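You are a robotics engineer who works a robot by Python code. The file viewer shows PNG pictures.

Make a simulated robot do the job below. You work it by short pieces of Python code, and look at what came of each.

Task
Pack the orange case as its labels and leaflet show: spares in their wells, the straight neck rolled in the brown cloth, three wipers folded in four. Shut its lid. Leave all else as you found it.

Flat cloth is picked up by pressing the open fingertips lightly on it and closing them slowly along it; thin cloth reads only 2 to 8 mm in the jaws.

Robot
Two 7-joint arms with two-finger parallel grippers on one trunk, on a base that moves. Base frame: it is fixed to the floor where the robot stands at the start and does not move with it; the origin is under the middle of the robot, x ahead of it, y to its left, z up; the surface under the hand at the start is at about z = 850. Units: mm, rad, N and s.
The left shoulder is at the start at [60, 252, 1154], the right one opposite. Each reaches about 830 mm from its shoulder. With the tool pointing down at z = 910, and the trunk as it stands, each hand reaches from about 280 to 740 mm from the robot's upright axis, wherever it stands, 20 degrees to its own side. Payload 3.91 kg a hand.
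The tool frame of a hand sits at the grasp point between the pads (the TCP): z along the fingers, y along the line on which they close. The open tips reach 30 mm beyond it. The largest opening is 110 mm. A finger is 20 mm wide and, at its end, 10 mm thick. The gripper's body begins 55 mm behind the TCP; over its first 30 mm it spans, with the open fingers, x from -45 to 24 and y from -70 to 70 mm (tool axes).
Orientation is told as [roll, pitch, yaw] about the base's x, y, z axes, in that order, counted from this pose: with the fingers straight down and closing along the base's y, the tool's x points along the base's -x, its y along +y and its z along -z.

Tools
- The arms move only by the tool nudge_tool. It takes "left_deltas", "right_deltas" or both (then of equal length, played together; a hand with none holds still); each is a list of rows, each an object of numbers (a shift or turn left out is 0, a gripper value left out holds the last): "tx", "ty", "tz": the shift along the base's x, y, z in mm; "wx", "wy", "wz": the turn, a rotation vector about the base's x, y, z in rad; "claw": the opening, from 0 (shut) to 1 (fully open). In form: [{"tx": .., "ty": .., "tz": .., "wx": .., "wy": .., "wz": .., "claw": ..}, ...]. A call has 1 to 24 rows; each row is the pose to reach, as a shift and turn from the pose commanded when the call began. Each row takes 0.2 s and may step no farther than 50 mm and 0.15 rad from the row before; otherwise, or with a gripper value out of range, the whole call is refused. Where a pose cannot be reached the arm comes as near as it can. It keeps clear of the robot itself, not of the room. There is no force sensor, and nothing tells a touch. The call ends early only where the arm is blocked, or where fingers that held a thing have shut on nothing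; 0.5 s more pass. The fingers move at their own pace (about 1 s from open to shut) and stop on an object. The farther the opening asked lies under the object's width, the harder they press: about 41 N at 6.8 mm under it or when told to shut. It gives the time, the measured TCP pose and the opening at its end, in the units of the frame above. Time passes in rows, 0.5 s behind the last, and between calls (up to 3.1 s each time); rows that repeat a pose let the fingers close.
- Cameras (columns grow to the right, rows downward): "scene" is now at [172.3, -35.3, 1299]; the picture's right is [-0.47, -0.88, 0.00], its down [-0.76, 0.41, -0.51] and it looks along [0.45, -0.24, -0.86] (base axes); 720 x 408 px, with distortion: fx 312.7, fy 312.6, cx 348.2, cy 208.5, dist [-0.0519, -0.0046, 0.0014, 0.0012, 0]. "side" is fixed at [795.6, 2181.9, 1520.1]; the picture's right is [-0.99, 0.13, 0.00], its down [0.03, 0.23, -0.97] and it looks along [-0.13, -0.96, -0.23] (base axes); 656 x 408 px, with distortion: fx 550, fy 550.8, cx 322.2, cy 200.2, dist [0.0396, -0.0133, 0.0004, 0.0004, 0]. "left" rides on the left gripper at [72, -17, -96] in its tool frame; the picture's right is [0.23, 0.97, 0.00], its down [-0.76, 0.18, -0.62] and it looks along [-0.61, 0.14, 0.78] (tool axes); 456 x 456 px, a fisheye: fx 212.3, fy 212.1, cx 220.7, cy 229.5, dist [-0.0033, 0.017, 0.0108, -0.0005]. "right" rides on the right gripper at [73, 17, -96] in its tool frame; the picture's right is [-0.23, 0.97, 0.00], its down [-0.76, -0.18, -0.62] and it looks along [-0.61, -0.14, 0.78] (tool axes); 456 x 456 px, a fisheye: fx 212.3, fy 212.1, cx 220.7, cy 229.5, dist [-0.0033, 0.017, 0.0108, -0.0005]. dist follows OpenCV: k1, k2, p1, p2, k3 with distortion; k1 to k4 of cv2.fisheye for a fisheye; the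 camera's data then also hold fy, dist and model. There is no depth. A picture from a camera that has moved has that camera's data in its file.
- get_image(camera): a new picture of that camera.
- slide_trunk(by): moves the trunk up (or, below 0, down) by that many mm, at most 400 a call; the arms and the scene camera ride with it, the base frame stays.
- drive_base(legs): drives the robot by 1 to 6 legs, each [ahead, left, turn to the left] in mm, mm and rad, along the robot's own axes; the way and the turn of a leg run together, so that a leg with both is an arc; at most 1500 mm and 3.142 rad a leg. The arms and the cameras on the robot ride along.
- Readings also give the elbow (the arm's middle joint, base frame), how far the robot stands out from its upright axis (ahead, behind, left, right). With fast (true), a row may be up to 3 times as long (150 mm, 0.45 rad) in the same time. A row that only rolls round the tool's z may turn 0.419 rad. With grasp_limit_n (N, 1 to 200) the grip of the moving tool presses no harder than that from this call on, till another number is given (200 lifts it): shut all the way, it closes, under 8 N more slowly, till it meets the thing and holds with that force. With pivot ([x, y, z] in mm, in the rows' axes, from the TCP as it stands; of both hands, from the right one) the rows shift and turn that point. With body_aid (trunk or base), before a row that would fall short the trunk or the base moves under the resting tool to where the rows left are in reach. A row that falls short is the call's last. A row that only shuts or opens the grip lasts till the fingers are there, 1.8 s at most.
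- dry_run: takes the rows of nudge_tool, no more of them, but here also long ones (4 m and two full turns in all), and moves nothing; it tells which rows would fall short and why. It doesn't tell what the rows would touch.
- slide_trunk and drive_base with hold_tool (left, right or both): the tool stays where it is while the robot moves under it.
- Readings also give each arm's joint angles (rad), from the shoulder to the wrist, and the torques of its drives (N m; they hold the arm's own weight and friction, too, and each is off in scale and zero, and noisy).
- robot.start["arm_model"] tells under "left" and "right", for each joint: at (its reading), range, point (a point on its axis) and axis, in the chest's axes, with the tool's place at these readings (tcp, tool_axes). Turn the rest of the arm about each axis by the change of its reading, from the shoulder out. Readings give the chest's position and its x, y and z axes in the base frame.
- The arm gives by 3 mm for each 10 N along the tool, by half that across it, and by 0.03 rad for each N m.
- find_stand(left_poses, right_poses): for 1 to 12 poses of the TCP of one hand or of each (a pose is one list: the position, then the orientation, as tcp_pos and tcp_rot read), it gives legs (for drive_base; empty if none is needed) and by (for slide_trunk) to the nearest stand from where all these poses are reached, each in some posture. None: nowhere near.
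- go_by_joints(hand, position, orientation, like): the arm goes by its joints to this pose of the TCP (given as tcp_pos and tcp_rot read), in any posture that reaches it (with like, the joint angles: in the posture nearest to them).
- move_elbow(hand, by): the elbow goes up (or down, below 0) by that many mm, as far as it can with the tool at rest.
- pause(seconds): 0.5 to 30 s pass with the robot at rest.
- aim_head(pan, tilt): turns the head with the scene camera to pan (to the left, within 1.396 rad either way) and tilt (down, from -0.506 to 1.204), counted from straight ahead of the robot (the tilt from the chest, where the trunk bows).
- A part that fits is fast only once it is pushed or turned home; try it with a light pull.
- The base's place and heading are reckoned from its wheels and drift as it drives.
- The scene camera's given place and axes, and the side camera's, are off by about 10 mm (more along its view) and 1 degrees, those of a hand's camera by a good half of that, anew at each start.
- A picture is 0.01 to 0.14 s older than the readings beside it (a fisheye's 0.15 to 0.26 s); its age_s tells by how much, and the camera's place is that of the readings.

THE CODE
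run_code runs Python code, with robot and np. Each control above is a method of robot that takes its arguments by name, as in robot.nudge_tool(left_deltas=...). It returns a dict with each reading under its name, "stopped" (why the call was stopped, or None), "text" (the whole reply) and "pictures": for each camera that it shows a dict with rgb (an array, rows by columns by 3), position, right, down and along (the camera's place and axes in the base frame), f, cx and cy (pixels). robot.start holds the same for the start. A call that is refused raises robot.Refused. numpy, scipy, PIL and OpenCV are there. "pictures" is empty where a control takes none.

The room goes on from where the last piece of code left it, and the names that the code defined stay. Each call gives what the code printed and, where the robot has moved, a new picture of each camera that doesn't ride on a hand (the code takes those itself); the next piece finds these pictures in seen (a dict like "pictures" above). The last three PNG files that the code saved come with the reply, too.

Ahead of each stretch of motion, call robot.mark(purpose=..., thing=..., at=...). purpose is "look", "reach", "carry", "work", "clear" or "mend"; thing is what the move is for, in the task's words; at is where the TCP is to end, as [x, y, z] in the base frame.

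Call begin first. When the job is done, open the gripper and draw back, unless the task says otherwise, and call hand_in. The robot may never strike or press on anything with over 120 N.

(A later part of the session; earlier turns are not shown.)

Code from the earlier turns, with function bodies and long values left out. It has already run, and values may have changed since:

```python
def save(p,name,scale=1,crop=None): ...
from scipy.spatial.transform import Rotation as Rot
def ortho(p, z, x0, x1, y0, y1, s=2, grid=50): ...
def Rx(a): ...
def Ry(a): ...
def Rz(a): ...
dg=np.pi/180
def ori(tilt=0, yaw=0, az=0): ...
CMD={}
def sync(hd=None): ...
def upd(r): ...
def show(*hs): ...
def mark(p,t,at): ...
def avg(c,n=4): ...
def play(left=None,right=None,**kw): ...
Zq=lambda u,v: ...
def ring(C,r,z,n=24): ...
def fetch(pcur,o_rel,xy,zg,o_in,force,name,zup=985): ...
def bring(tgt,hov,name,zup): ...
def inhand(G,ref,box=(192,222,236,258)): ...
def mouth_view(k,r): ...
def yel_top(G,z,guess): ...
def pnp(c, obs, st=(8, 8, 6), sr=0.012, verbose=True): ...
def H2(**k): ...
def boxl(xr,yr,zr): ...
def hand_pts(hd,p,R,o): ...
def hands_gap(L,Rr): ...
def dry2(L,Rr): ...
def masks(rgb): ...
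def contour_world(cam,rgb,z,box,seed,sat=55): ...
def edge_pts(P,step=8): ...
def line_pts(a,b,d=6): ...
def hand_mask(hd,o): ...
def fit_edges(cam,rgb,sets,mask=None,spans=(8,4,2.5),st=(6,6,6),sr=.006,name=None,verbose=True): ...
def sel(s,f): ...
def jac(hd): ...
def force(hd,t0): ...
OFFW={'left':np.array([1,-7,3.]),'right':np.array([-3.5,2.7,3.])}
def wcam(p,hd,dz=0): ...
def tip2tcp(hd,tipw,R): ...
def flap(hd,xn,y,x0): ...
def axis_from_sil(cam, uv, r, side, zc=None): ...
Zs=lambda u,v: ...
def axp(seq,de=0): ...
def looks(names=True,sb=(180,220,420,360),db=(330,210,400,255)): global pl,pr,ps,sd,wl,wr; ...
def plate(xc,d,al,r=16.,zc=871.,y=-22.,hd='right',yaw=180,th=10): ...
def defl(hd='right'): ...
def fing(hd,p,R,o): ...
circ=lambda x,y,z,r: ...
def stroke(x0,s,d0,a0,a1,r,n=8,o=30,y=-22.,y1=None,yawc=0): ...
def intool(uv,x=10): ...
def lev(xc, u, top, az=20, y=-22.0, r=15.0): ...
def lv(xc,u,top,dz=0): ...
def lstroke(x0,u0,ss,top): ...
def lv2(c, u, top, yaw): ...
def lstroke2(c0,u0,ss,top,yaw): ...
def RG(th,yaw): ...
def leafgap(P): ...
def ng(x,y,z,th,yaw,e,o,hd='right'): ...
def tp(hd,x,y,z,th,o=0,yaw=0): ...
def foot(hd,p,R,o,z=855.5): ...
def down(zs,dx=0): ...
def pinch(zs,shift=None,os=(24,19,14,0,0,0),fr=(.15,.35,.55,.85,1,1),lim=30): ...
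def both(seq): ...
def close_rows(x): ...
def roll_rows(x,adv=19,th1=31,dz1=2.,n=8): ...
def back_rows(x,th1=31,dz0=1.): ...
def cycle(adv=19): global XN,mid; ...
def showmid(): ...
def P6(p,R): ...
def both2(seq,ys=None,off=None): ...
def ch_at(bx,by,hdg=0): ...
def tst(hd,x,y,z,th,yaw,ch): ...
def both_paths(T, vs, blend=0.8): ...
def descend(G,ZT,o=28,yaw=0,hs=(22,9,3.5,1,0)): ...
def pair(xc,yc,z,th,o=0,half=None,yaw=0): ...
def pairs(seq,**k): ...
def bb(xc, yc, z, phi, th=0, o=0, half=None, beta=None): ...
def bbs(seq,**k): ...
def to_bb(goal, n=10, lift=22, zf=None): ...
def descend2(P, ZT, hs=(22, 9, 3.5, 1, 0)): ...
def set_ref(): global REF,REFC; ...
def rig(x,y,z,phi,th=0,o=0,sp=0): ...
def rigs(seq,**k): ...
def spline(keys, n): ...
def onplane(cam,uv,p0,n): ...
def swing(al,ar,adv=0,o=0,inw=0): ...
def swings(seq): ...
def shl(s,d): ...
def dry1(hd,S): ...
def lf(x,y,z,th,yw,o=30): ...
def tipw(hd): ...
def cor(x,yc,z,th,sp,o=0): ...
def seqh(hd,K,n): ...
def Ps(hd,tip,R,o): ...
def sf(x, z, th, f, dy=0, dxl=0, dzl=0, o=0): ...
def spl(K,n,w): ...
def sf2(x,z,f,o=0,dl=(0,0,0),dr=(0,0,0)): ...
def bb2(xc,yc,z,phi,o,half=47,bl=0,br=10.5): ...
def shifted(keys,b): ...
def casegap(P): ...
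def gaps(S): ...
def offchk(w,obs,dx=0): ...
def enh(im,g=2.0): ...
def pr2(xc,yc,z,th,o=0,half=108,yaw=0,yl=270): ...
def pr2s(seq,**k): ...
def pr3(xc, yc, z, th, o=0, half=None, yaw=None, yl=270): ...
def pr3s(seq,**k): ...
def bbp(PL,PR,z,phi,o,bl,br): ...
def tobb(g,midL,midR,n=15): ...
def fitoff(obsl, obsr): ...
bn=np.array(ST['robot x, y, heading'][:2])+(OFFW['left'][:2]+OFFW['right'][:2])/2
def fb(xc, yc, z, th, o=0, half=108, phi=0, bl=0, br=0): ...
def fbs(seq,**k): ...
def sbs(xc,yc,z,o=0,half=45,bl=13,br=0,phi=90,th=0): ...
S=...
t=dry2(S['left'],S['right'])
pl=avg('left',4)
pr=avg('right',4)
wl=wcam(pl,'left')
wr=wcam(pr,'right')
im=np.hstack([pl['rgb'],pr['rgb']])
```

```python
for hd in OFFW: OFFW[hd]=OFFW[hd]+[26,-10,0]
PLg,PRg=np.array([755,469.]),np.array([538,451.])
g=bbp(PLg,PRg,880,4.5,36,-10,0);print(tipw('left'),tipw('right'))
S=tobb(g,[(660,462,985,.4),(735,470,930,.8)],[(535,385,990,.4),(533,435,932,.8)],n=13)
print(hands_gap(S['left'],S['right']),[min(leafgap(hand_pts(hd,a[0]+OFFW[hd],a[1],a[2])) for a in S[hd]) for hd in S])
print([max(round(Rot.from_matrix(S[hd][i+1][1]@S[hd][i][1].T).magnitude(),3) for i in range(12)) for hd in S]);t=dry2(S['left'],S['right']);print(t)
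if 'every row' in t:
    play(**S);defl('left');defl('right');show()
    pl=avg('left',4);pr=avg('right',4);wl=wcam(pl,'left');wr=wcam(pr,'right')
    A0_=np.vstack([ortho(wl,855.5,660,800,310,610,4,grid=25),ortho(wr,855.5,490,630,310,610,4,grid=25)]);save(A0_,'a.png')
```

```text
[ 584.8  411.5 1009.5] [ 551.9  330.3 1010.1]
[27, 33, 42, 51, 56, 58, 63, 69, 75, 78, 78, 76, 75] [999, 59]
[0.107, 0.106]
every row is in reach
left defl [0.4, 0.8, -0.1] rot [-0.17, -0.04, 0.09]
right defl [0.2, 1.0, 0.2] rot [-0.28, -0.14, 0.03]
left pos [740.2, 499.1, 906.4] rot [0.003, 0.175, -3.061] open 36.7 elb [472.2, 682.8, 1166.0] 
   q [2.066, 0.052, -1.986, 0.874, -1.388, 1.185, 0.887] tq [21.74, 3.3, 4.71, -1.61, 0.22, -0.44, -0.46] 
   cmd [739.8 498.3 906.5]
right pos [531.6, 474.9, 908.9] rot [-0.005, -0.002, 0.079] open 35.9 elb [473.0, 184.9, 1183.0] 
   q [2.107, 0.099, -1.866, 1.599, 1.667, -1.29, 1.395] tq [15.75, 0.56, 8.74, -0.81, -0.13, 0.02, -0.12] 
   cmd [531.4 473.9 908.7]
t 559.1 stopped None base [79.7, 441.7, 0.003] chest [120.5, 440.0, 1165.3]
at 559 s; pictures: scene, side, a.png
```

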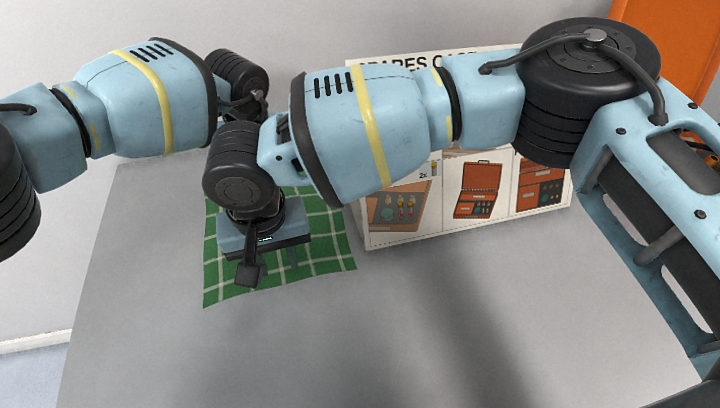

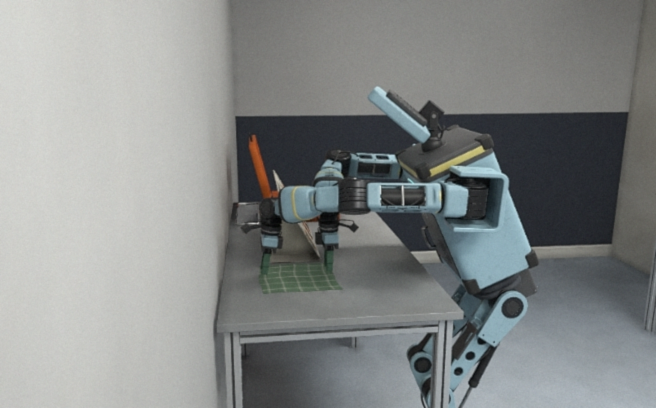

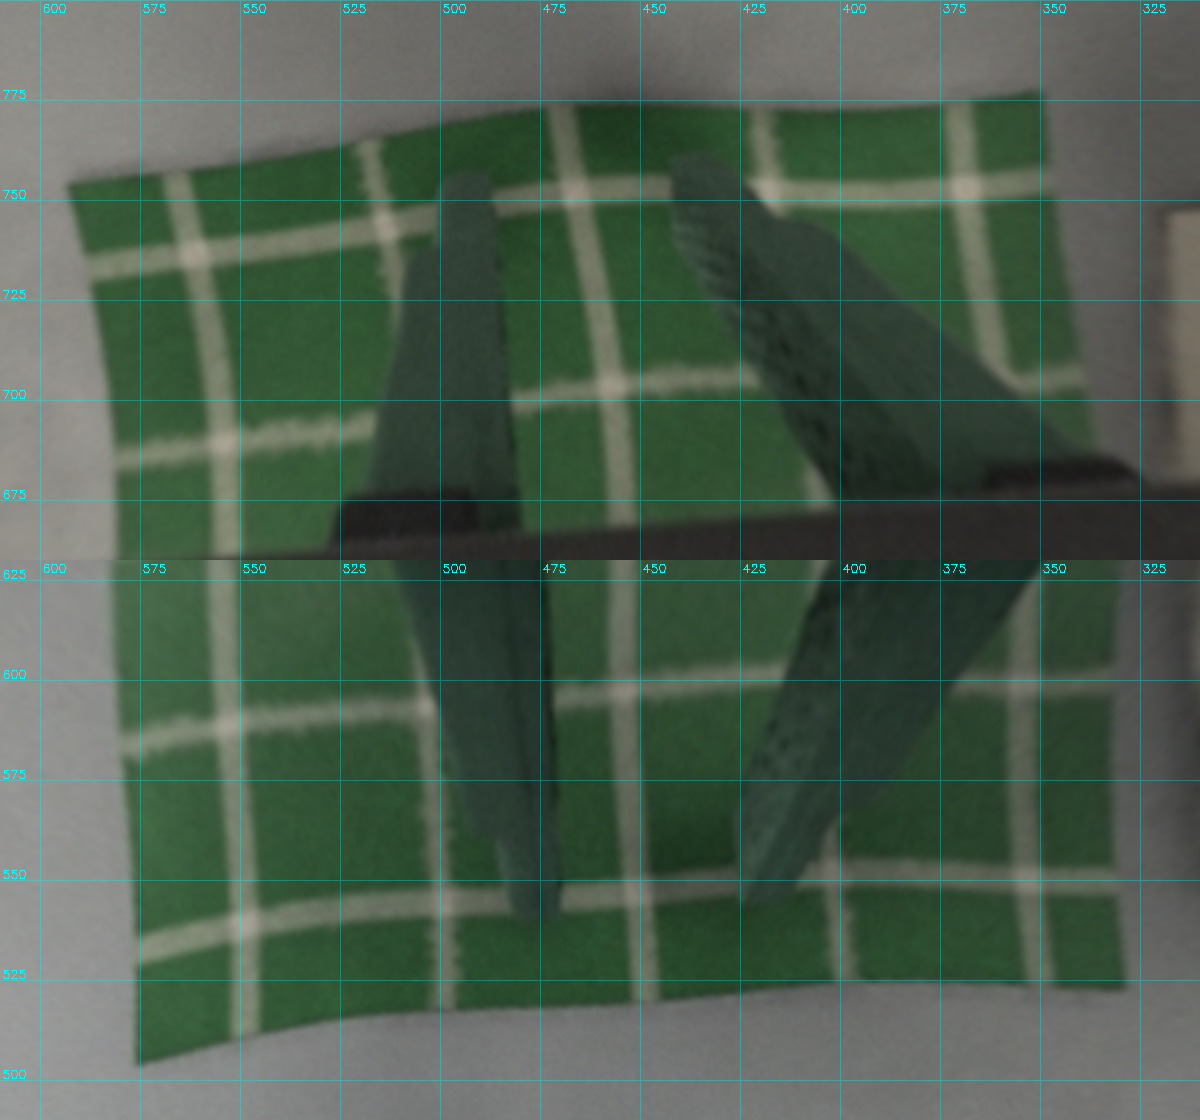

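```python
S=descend2({'left':(758,470.5),'right':(537,453)},{'left':880.3,'right':881.6},hs=(14,5,1.5,0))
t=dry2(S['left'],S['right']);print(t)
if 'every row' in t: play(**S);defl('left');defl('right')
```

```text
every row is in reach
left defl [0.5, 0.5, 2.8] rot [0.12, -0.13, 0.02]
right defl [0.4, 1.3, 3.1] rot [-0.21, -0.25, 0.03]
at 561 s; pictures: scene, side
```

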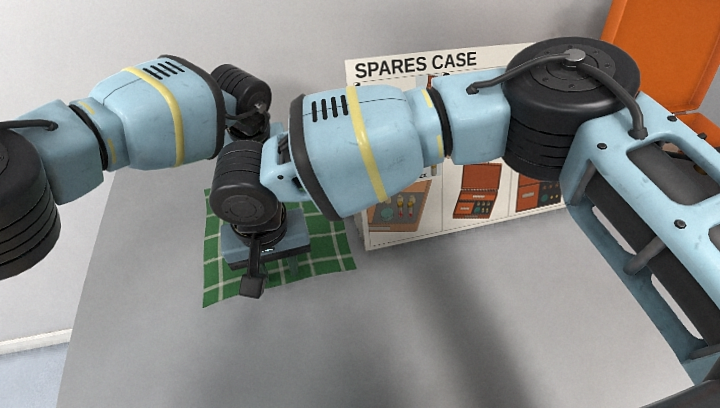

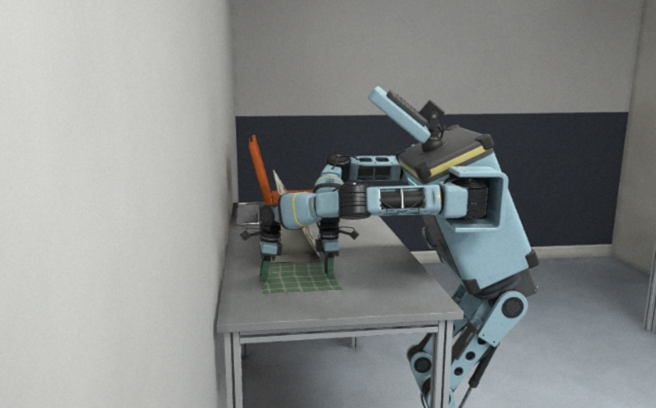

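```python
mark('work','green wiper',CMD['left'][0])
pinch({'left':880.5,'right':881.8},shift=(0,0,-0.4),os=(31,25,19,13,0,0),fr=(.2,.4,.6,.8,1,1))
defl('left');defl('right');show()
pl=avg('left',4);pr=avg('right',4);wl=wcam(pl,'left');wr=wcam(pr,'right')
A1_=np.vstack([ortho(wl,855.5,660,800,310,610,4,grid=25),ortho(wr,855.5,490,630,310,610,4,grid=25)]);save(A1_,'a.png')
ph0=set_ref();cx,cy,cz=REFC
UP=[(cx,cy,z,ph0,th) for z,th in((858,0),(866,0),(880,0),(900,0),(922,-1),(944,-2))]+[(cx-6,cy-2,963,ph0,-4),(cx-26,cy-14,978,ph0-1,-6),(cx-54,cy-32,985,ph0-2,-8),(cx-76,cy-46,985,ph0-3,-9),(cx-85,cy-52,983,1,-9)]
xl,y0=cx-87,cy-52
DN=[(xl,y0+dy,z,1,th) for dy,z,th in [(3,976,-10),(12,967,-11),(27,957,-13),(44,944,-15),(61,929,-16),(78,914,-18),(94,900,-19),(109,887,-20),(122,877,-21),(132,870,-21),(138,868,-21)]]
S=rigs(UP+DN);print(dry2(S['left'],S['right']),[min(leafgap(hand_pts(hd,a[0]+OFFW[hd],a[1],a[2])) for a in S[hd]) for hd in S],xl,y0)
```

```text
left defl [0.1, 0.0, 3.1] rot [0.02, -0.31, -0.11]
right defl [0.0, 1.5, 3.3] rot [-0.11, -0.01, -0.15]
left pos [742.9, 499.8, 883.2] rot [0.0, 0.18, -3.065] open 2.3 elb [471.1, 676.1, 1150.1] 
   q [2.014, 0.03, -1.995, 0.819, -1.405, 1.155, 0.864] tq [18.64, 4.34, 3.68, -1.69, 0.23, -0.29, -0.44] 
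   cmd [742.8 499.8 880.1]
right pos [530.4, 477.4, 884.7] rot [-0.002, 0.0, 0.076] open 2.3 elb [473.0, 189.9, 1171.0] 
   q [2.07, 0.082, -1.904, 1.576, 1.641, -1.244, 1.396] tq [13.72, 0.27, 6.73, -0.21, -0.05, 0.24, -0.07] 
   cmd [530.4 475.9 881.4]
t 563.9 stopped None base [79.7, 441.7, 0.003] chest [119.4, 440.0, 1166.6]
centre [647.5 461.8 853.1] phi 4.5 spacing 221.7 dz 0.9
right hand would fall short: row 20, 21, 22 (row 20: the arm would meet the robot's body; short by 17.0 mm and 0.017 rad; no clear posture reaches the last pose from here; it does with the base 71.0 mm ahead and 71.0 to the left; it does with the tool turned by [0.262, 0.0, 0.0] rad about the base axes; with body_aid the robot looks for a place from which the rows are in reach) [999, 999] 560.5 409.75
at 564 s; pictures: scene, side, a.png
```

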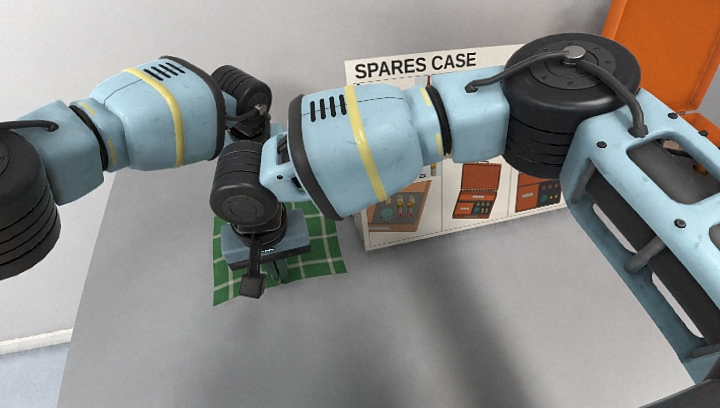

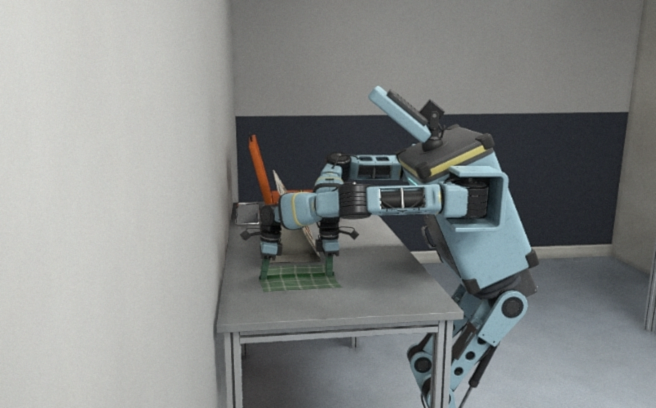

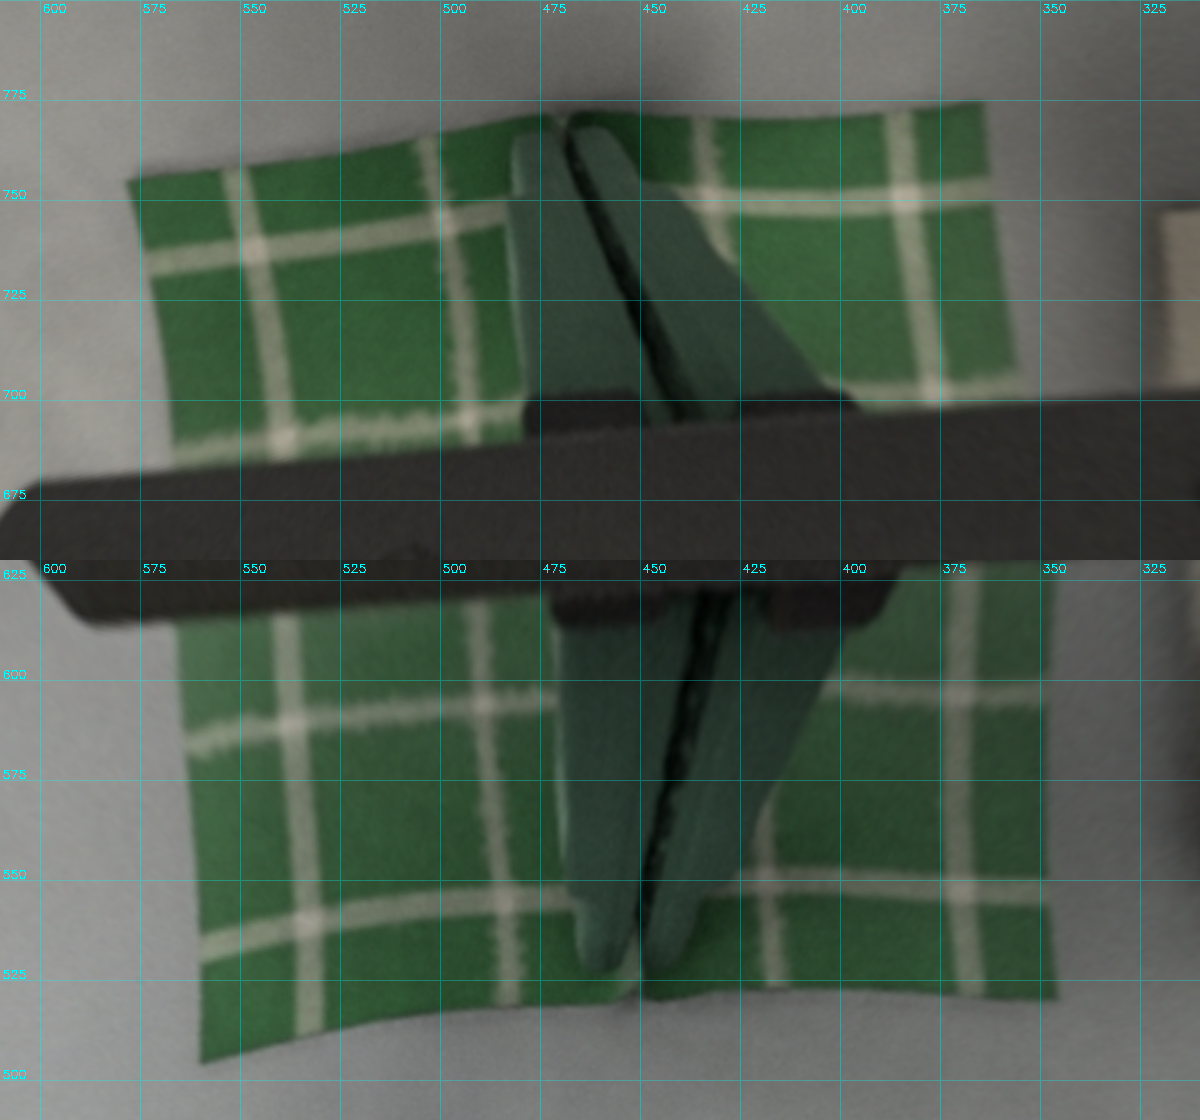

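```python
def plan(xl,y0,ph,thm):
    UP=[(cx,cy,z,ph0,th) for z,th in((858,0),(866,0),(880,0),(900,0),(922,-1),(944,-2))]
    for f,z,th in((.07,963,-4),(.3,978,-6),(.62,985,-8),(.88,985,-9),(1,983,-9)):
        UP.append((cx+(xl-cx)*f,cy+(y0-cy)*f,z,ph0+(ph-ph0)*f,th))
    DN=[(xl-dy*np.sin(ph*dg),y0+dy*np.cos(ph*dg),z,ph,-10+(thm+10)*min(1,dy/115)) for dy,z in [(3,976),(12,967),(27,957),(44,944),(61,929),(78,914),(94,900),(109,887),(122,877),(132,870),(138,868)]]
    return UP,DN
for xl,y0,ph,thm in [(570,385,4.5,-20),(590,385,4.5,-20),(570,385,4.5,-17),(570,375,4.5,-20),(600,385,8,-20)]:
    UP,DN=plan(xl,y0,ph,thm);e=DN[-1]
    S=rigs(UP+DN+[(e[0],e[1]+3,877,ph,thm,28),(e[0],e[1]+7,895,ph,thm+3,30)])
    ymin=min(hand_pts('left',a[0]+OFFW['left'],a[1],a[2])[:,1].min() for a in S['left'])
    print(xl,y0,ph,thm,round(ymin),dry2(S['left'],S['right'])[:150])
```

```text
570 385 4.5 -20 346 every row is in reach
590 385 4.5 -20 346 every row is in reach
570 385 4.5 -17 346 every row is in reach
570 375 4.5 -20 336 every row is in reach
600 385 8 -20 351 every row is in reach
at 564 s; pictures: scene, side
```

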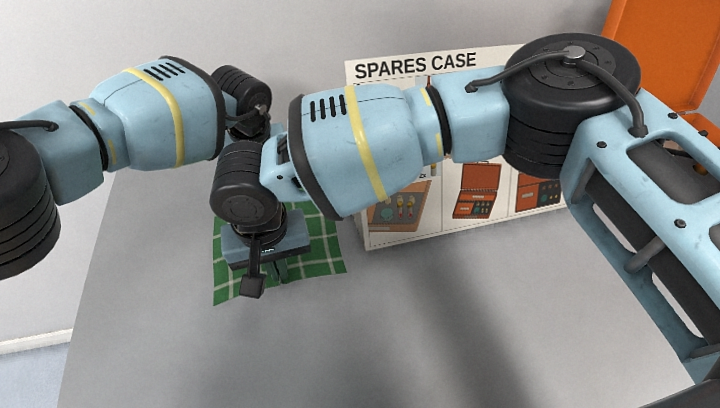

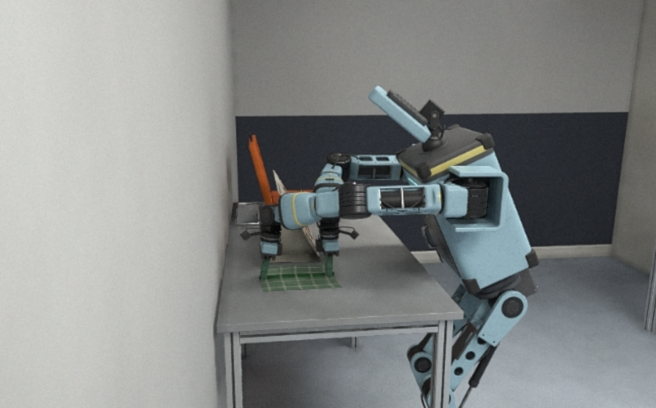

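```python
UP,DN=plan(570,387,4.5,-20);S=rigs(UP);t=dry2(S['left'],S['right']);print(t)
if 'every row' in t:
    play(**S);defl('left');defl('right');show();looks(sb=(200,120,440,340),db=(260,210,380,300))
```

```text
every row is in reach
left defl [0.1, 1.0, -0.3] rot [-0.03, -0.04, 0.05]
right defl [0.4, 1.1, 0.5] rot [-0.02, 0.29, 0.23]
left pos [665.0, 430.6, 1008.9] rot [0.16, 0.173, -3.035] open 2.3 elb [461.0, 711.1, 1241.0] 
   q [2.281, 0.14, -1.895, 1.297, -1.326, 1.169, 1.199] tq [19.08, 4.0, 7.3, -2.53, 0.19, -0.58, -0.45] 
   cmd [ 664.9  429.6 1009.2]
right pos [452.9, 407.0, 1011.8] rot [-0.157, 0.005, 0.082] open 2.3 elb [451.1, 135.0, 1265.1] 
   q [2.351, 0.251, -1.784, 1.984, 1.845, -1.487, 1.583] tq [13.97, 1.77, 8.11, -1.57, -0.07, -0.13, 0.02] 
   cmd [ 452.5  405.9 1011.3]
t 566.7 stopped None base [79.8, 441.7, 0.003] chest [120.4, 440.2, 1166.6]
at 568 s; pictures: scene, side, lr.png, s.png, sd.png
```

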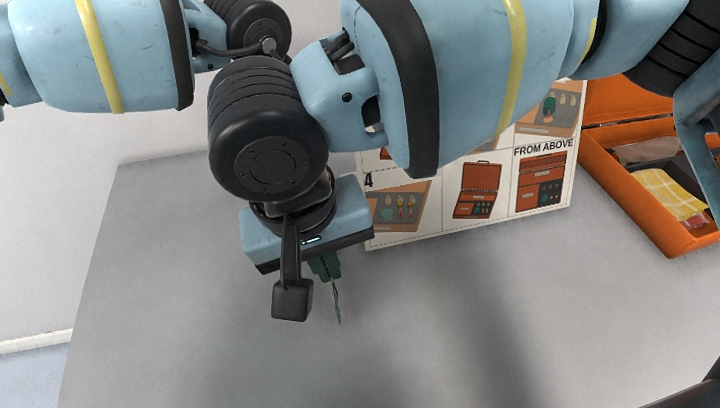

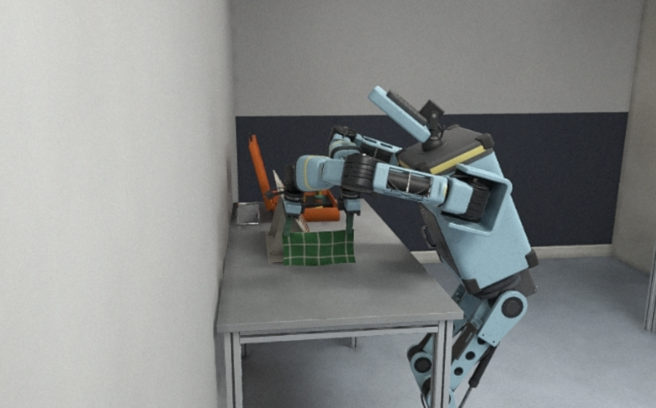

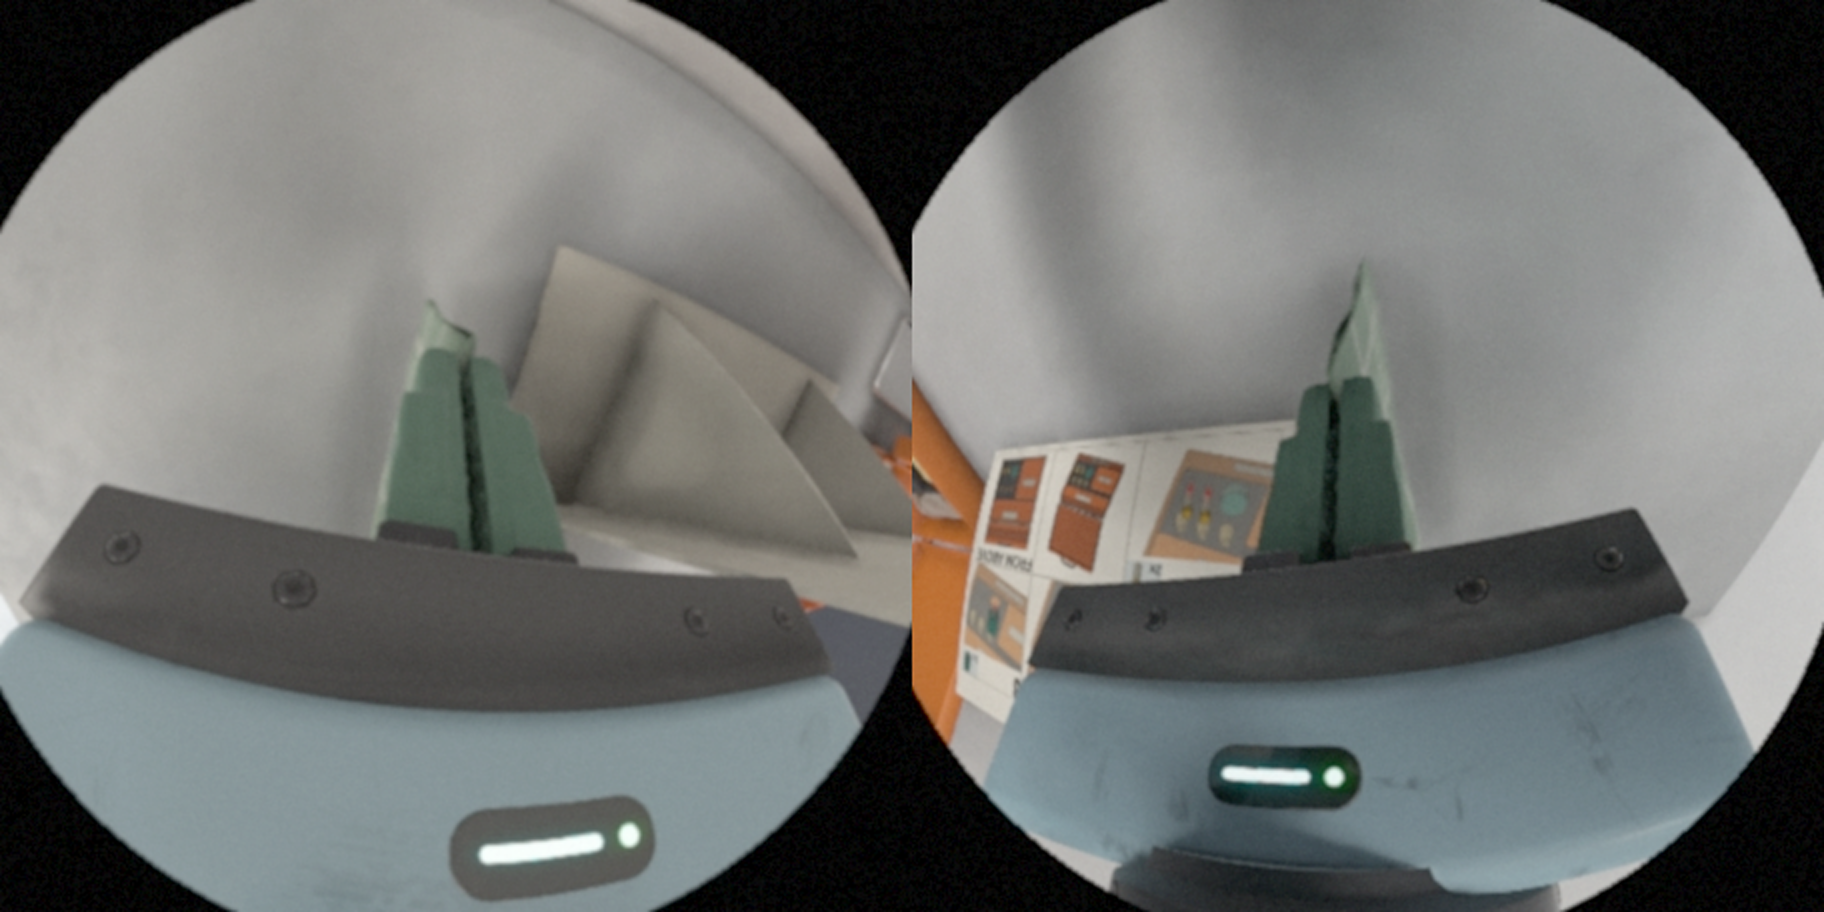

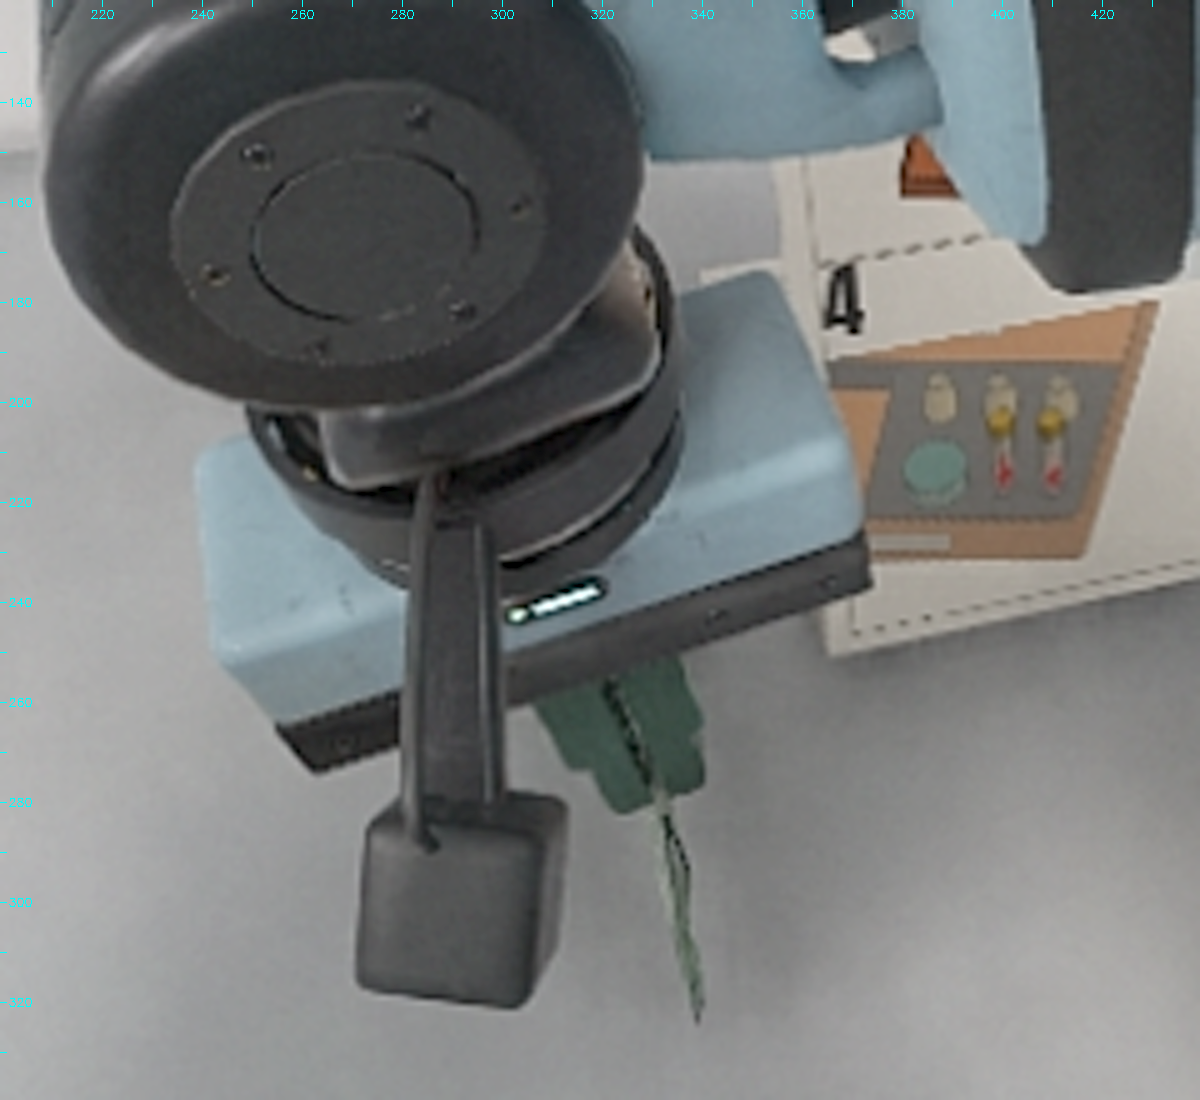

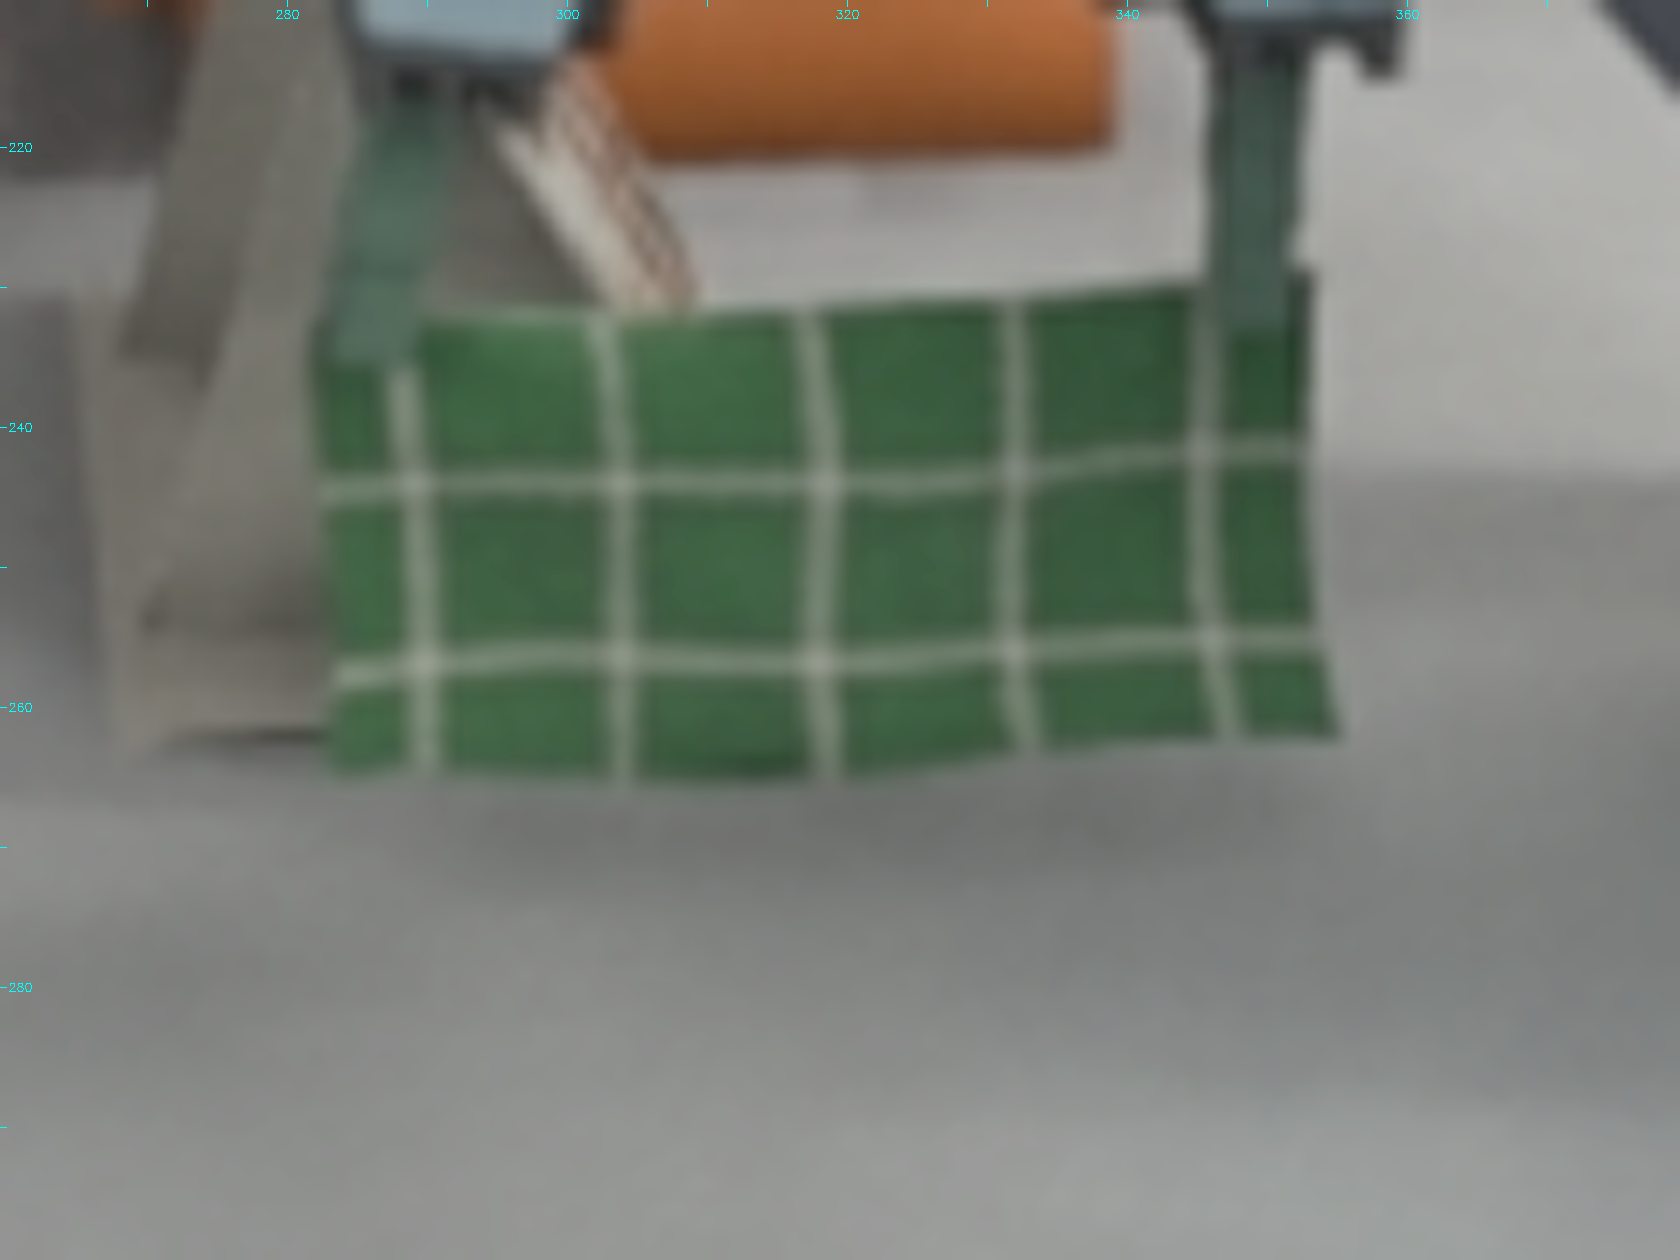

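```python
e=DN[-1];S=rigs(DN)
S2=rigs([(e[0],e[1],870,4.5,-20,22),(e[0],e[1]+2.5,877,4.5,-20,28),(e[0],e[1]+6,890,4.5,-18,30),(e[0],e[1]+6,905,4.5,-14,34)])
t=dry2(S['left']+S2['left'],S['right']+S2['right']);print(t)
if 'every row' in t:
    play(**S);mark('clear','green wiper',S2['left'][-1][0]);play(**S2);looks(sb=(180,170,400,390),db=(260,250,380,300))
    save(np.hstack([ortho(w,856.5,410,710,380,570,3.5,grid=25) for w in(wl,wr)]),'a.png')
```

```text
every row is in reach
at 573 s; pictures: scene, side, s.png, sd.png, a.png
```

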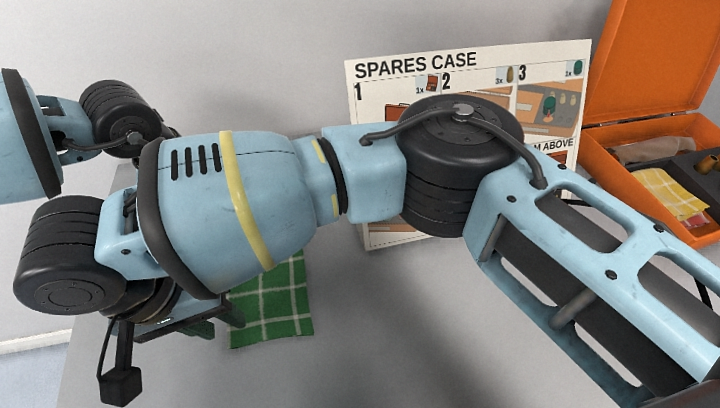

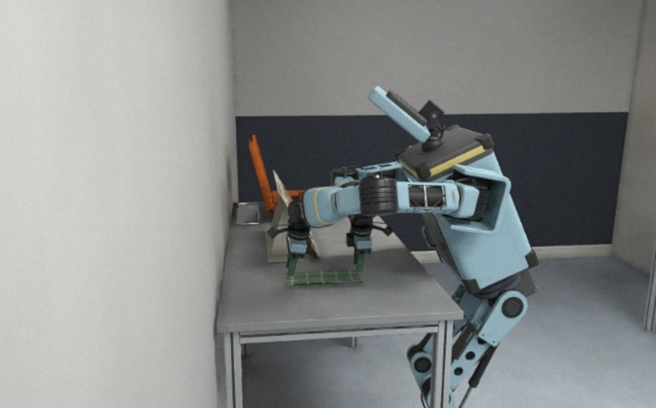

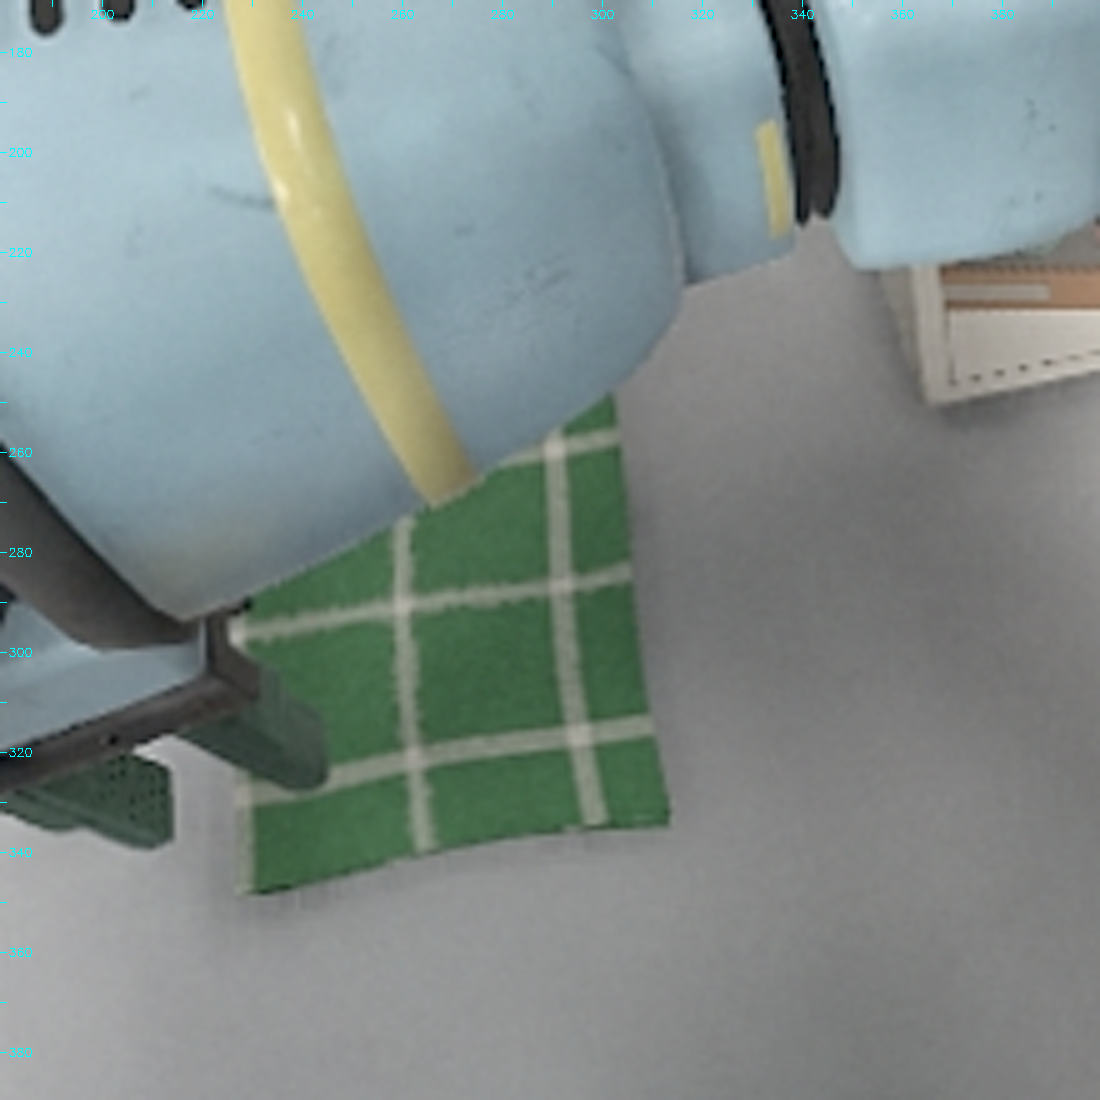

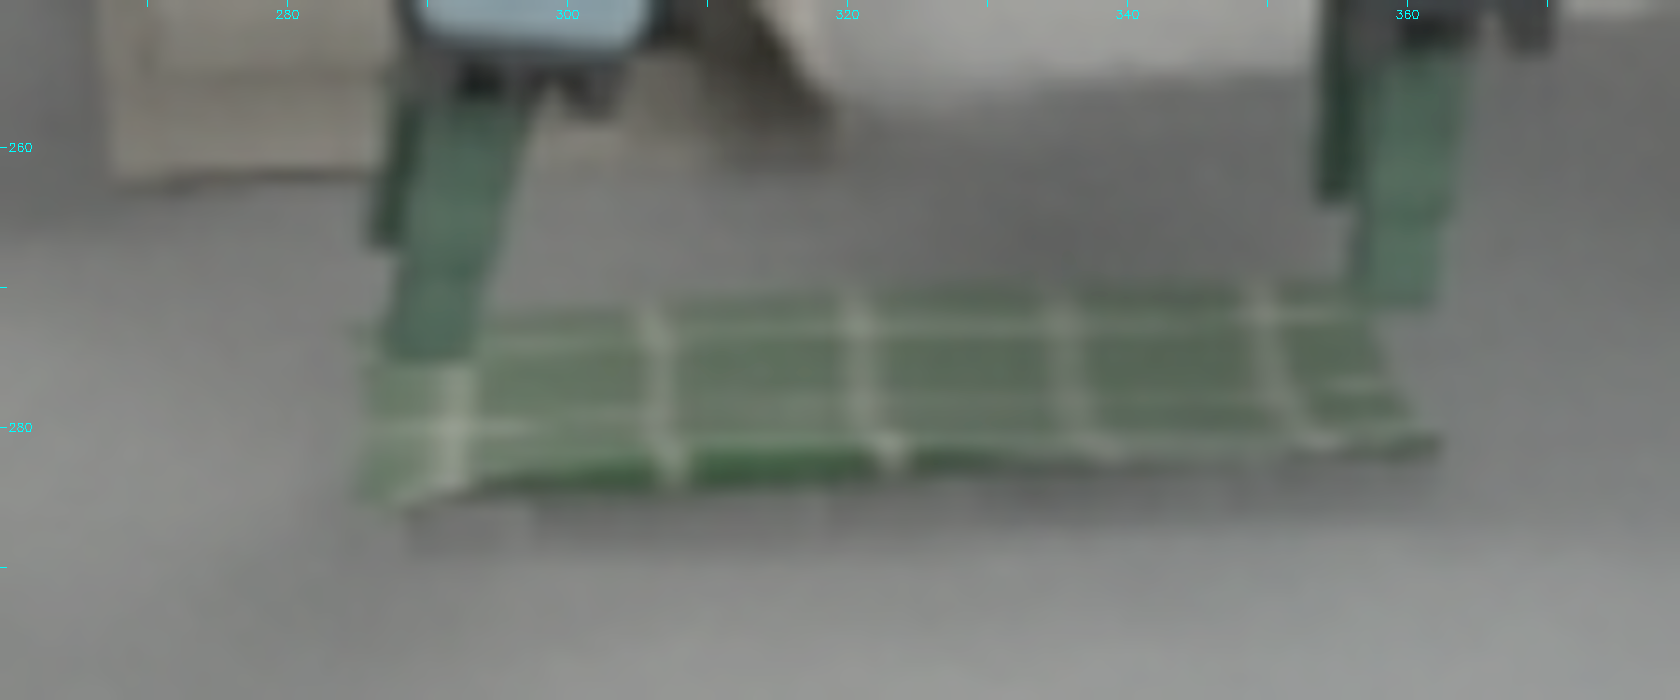

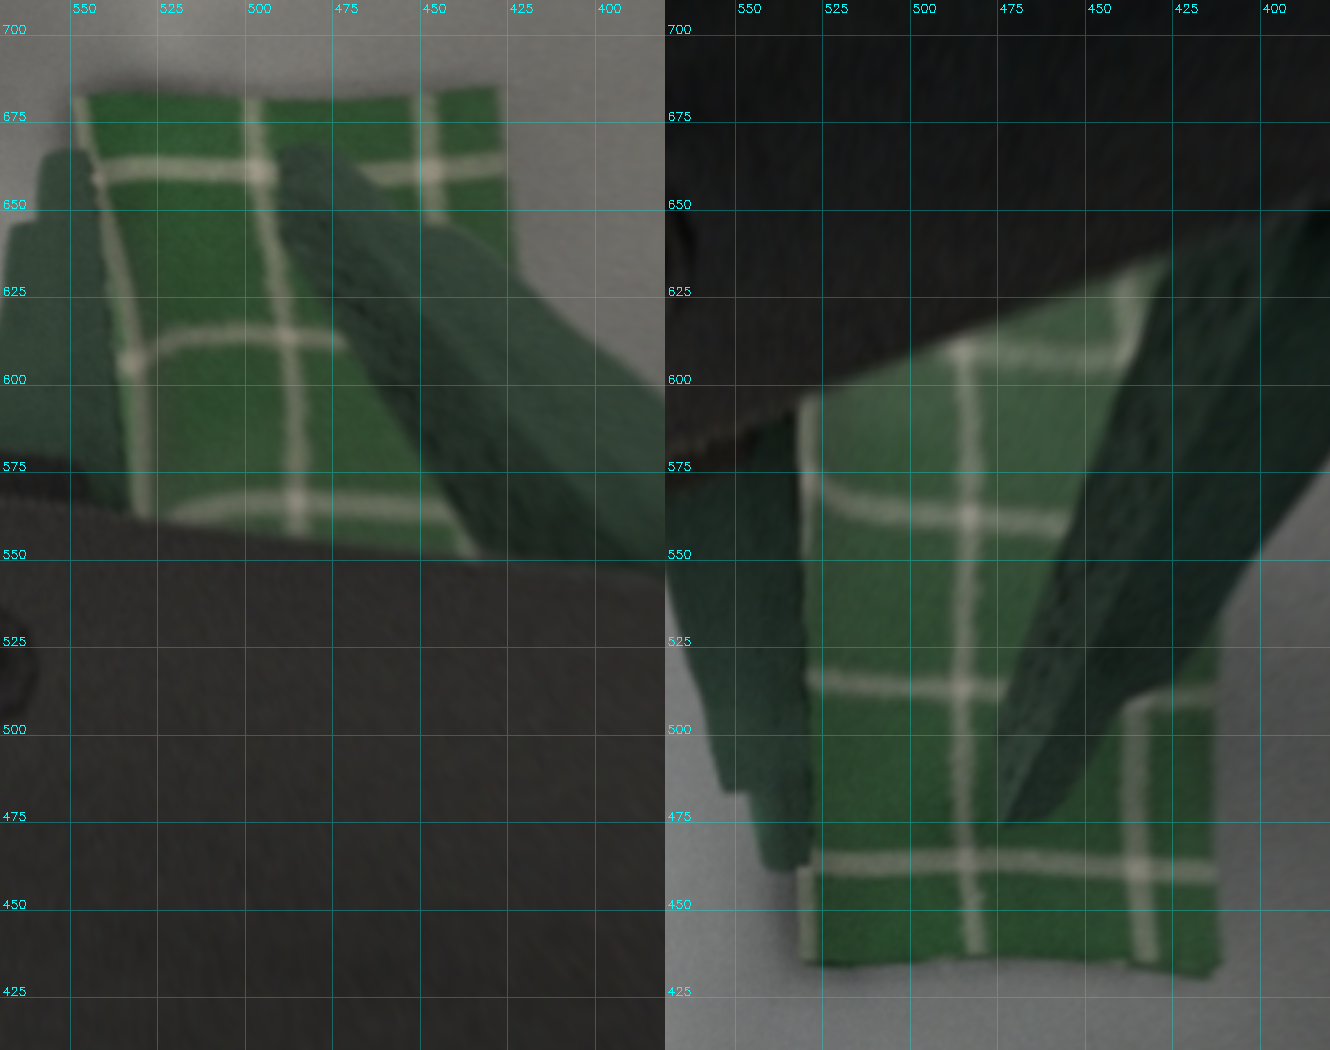

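```python
g=bbp((557.2,524),(560.3,435),886,92,52,13,0);print(tipw('left'),tipw('right'))
S=tobb(g,[(640,552,906,.35),(592,546,898,.72)],[(466,474,906,.35),(515,436,898,.72)],n=15)
print(hands_gap(S['left'],S['right']),[round(min(hand_pts('right',a[0]+OFFW['right'],a[1],a[2])[:,1].min() for a in S['right']))])
print([max(round(Rot.from_matrix(S[hd][i+1][1]@S[hd][i][1].T).magnitude(),3) for i in range(14)) for hd in S]);t=dry2(S['left'],S['right']);print(t)
if 'every row' in t and min(hands_gap(S['left'],S['right']))>=14:
    mark('reach','green wiper',g['left'][0]);play(**S);defl('left');defl('right');show()
    pl=avg('left',4);pr=avg('right',4);wl=wcam(pl,'left');wr=wcam(pr,'right')
    save(enh(np.hstack([ortho(w,856.5,410,710,380,570,3.5,grid=25) for w in(wl,wr)]),1.4),'a.png')
```

```text
[669.7 539.3 905. ] [448.7 521.9 905. ]
[79, 79, 78, 78, 77, 75, 72, 69, 65, 59, 51, 42, 34, 29, 27] [324]
[0.121, 0.119]
every row is in reach
left defl [0.2, 0.8, 0.9] rot [0.23, -0.1, 0.02]
right defl [0.1, 1.3, -0.2] rot [-0.11, -0.0, 0.3]
left pos [547.1, 561.2, 913.1] rot [0.002, -0.223, -1.536] open 52.6 elb [421.1, 856.1, 1223.9] 
   q [2.283, 0.588, -2.11, 1.901, -1.375, 0.93, 2.782] tq [15.56, 2.44, 7.32, -1.11, 0.27, -0.66, -0.43] 
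   cmd [546.9 560.4 912.2]
right pos [553.8, 459.2, 914.5] rot [0.0, 0.002, 1.611] open 52.3 elb [470.0, 163.0, 1121.9] 
   q [1.897, 0.169, -1.599, 1.555, 1.468, -1.525, -0.216] tq [16.61, -0.06, 9.06, 0.86, -0.12, -0.01, 0.01] 
   cmd [553.7 457.9 914.7]
t 576.1 stopped None base [79.7, 441.7, 0.003] chest [120.1, 440.1, 1166.3]
at 576 s; pictures: scene, side, a.png
```

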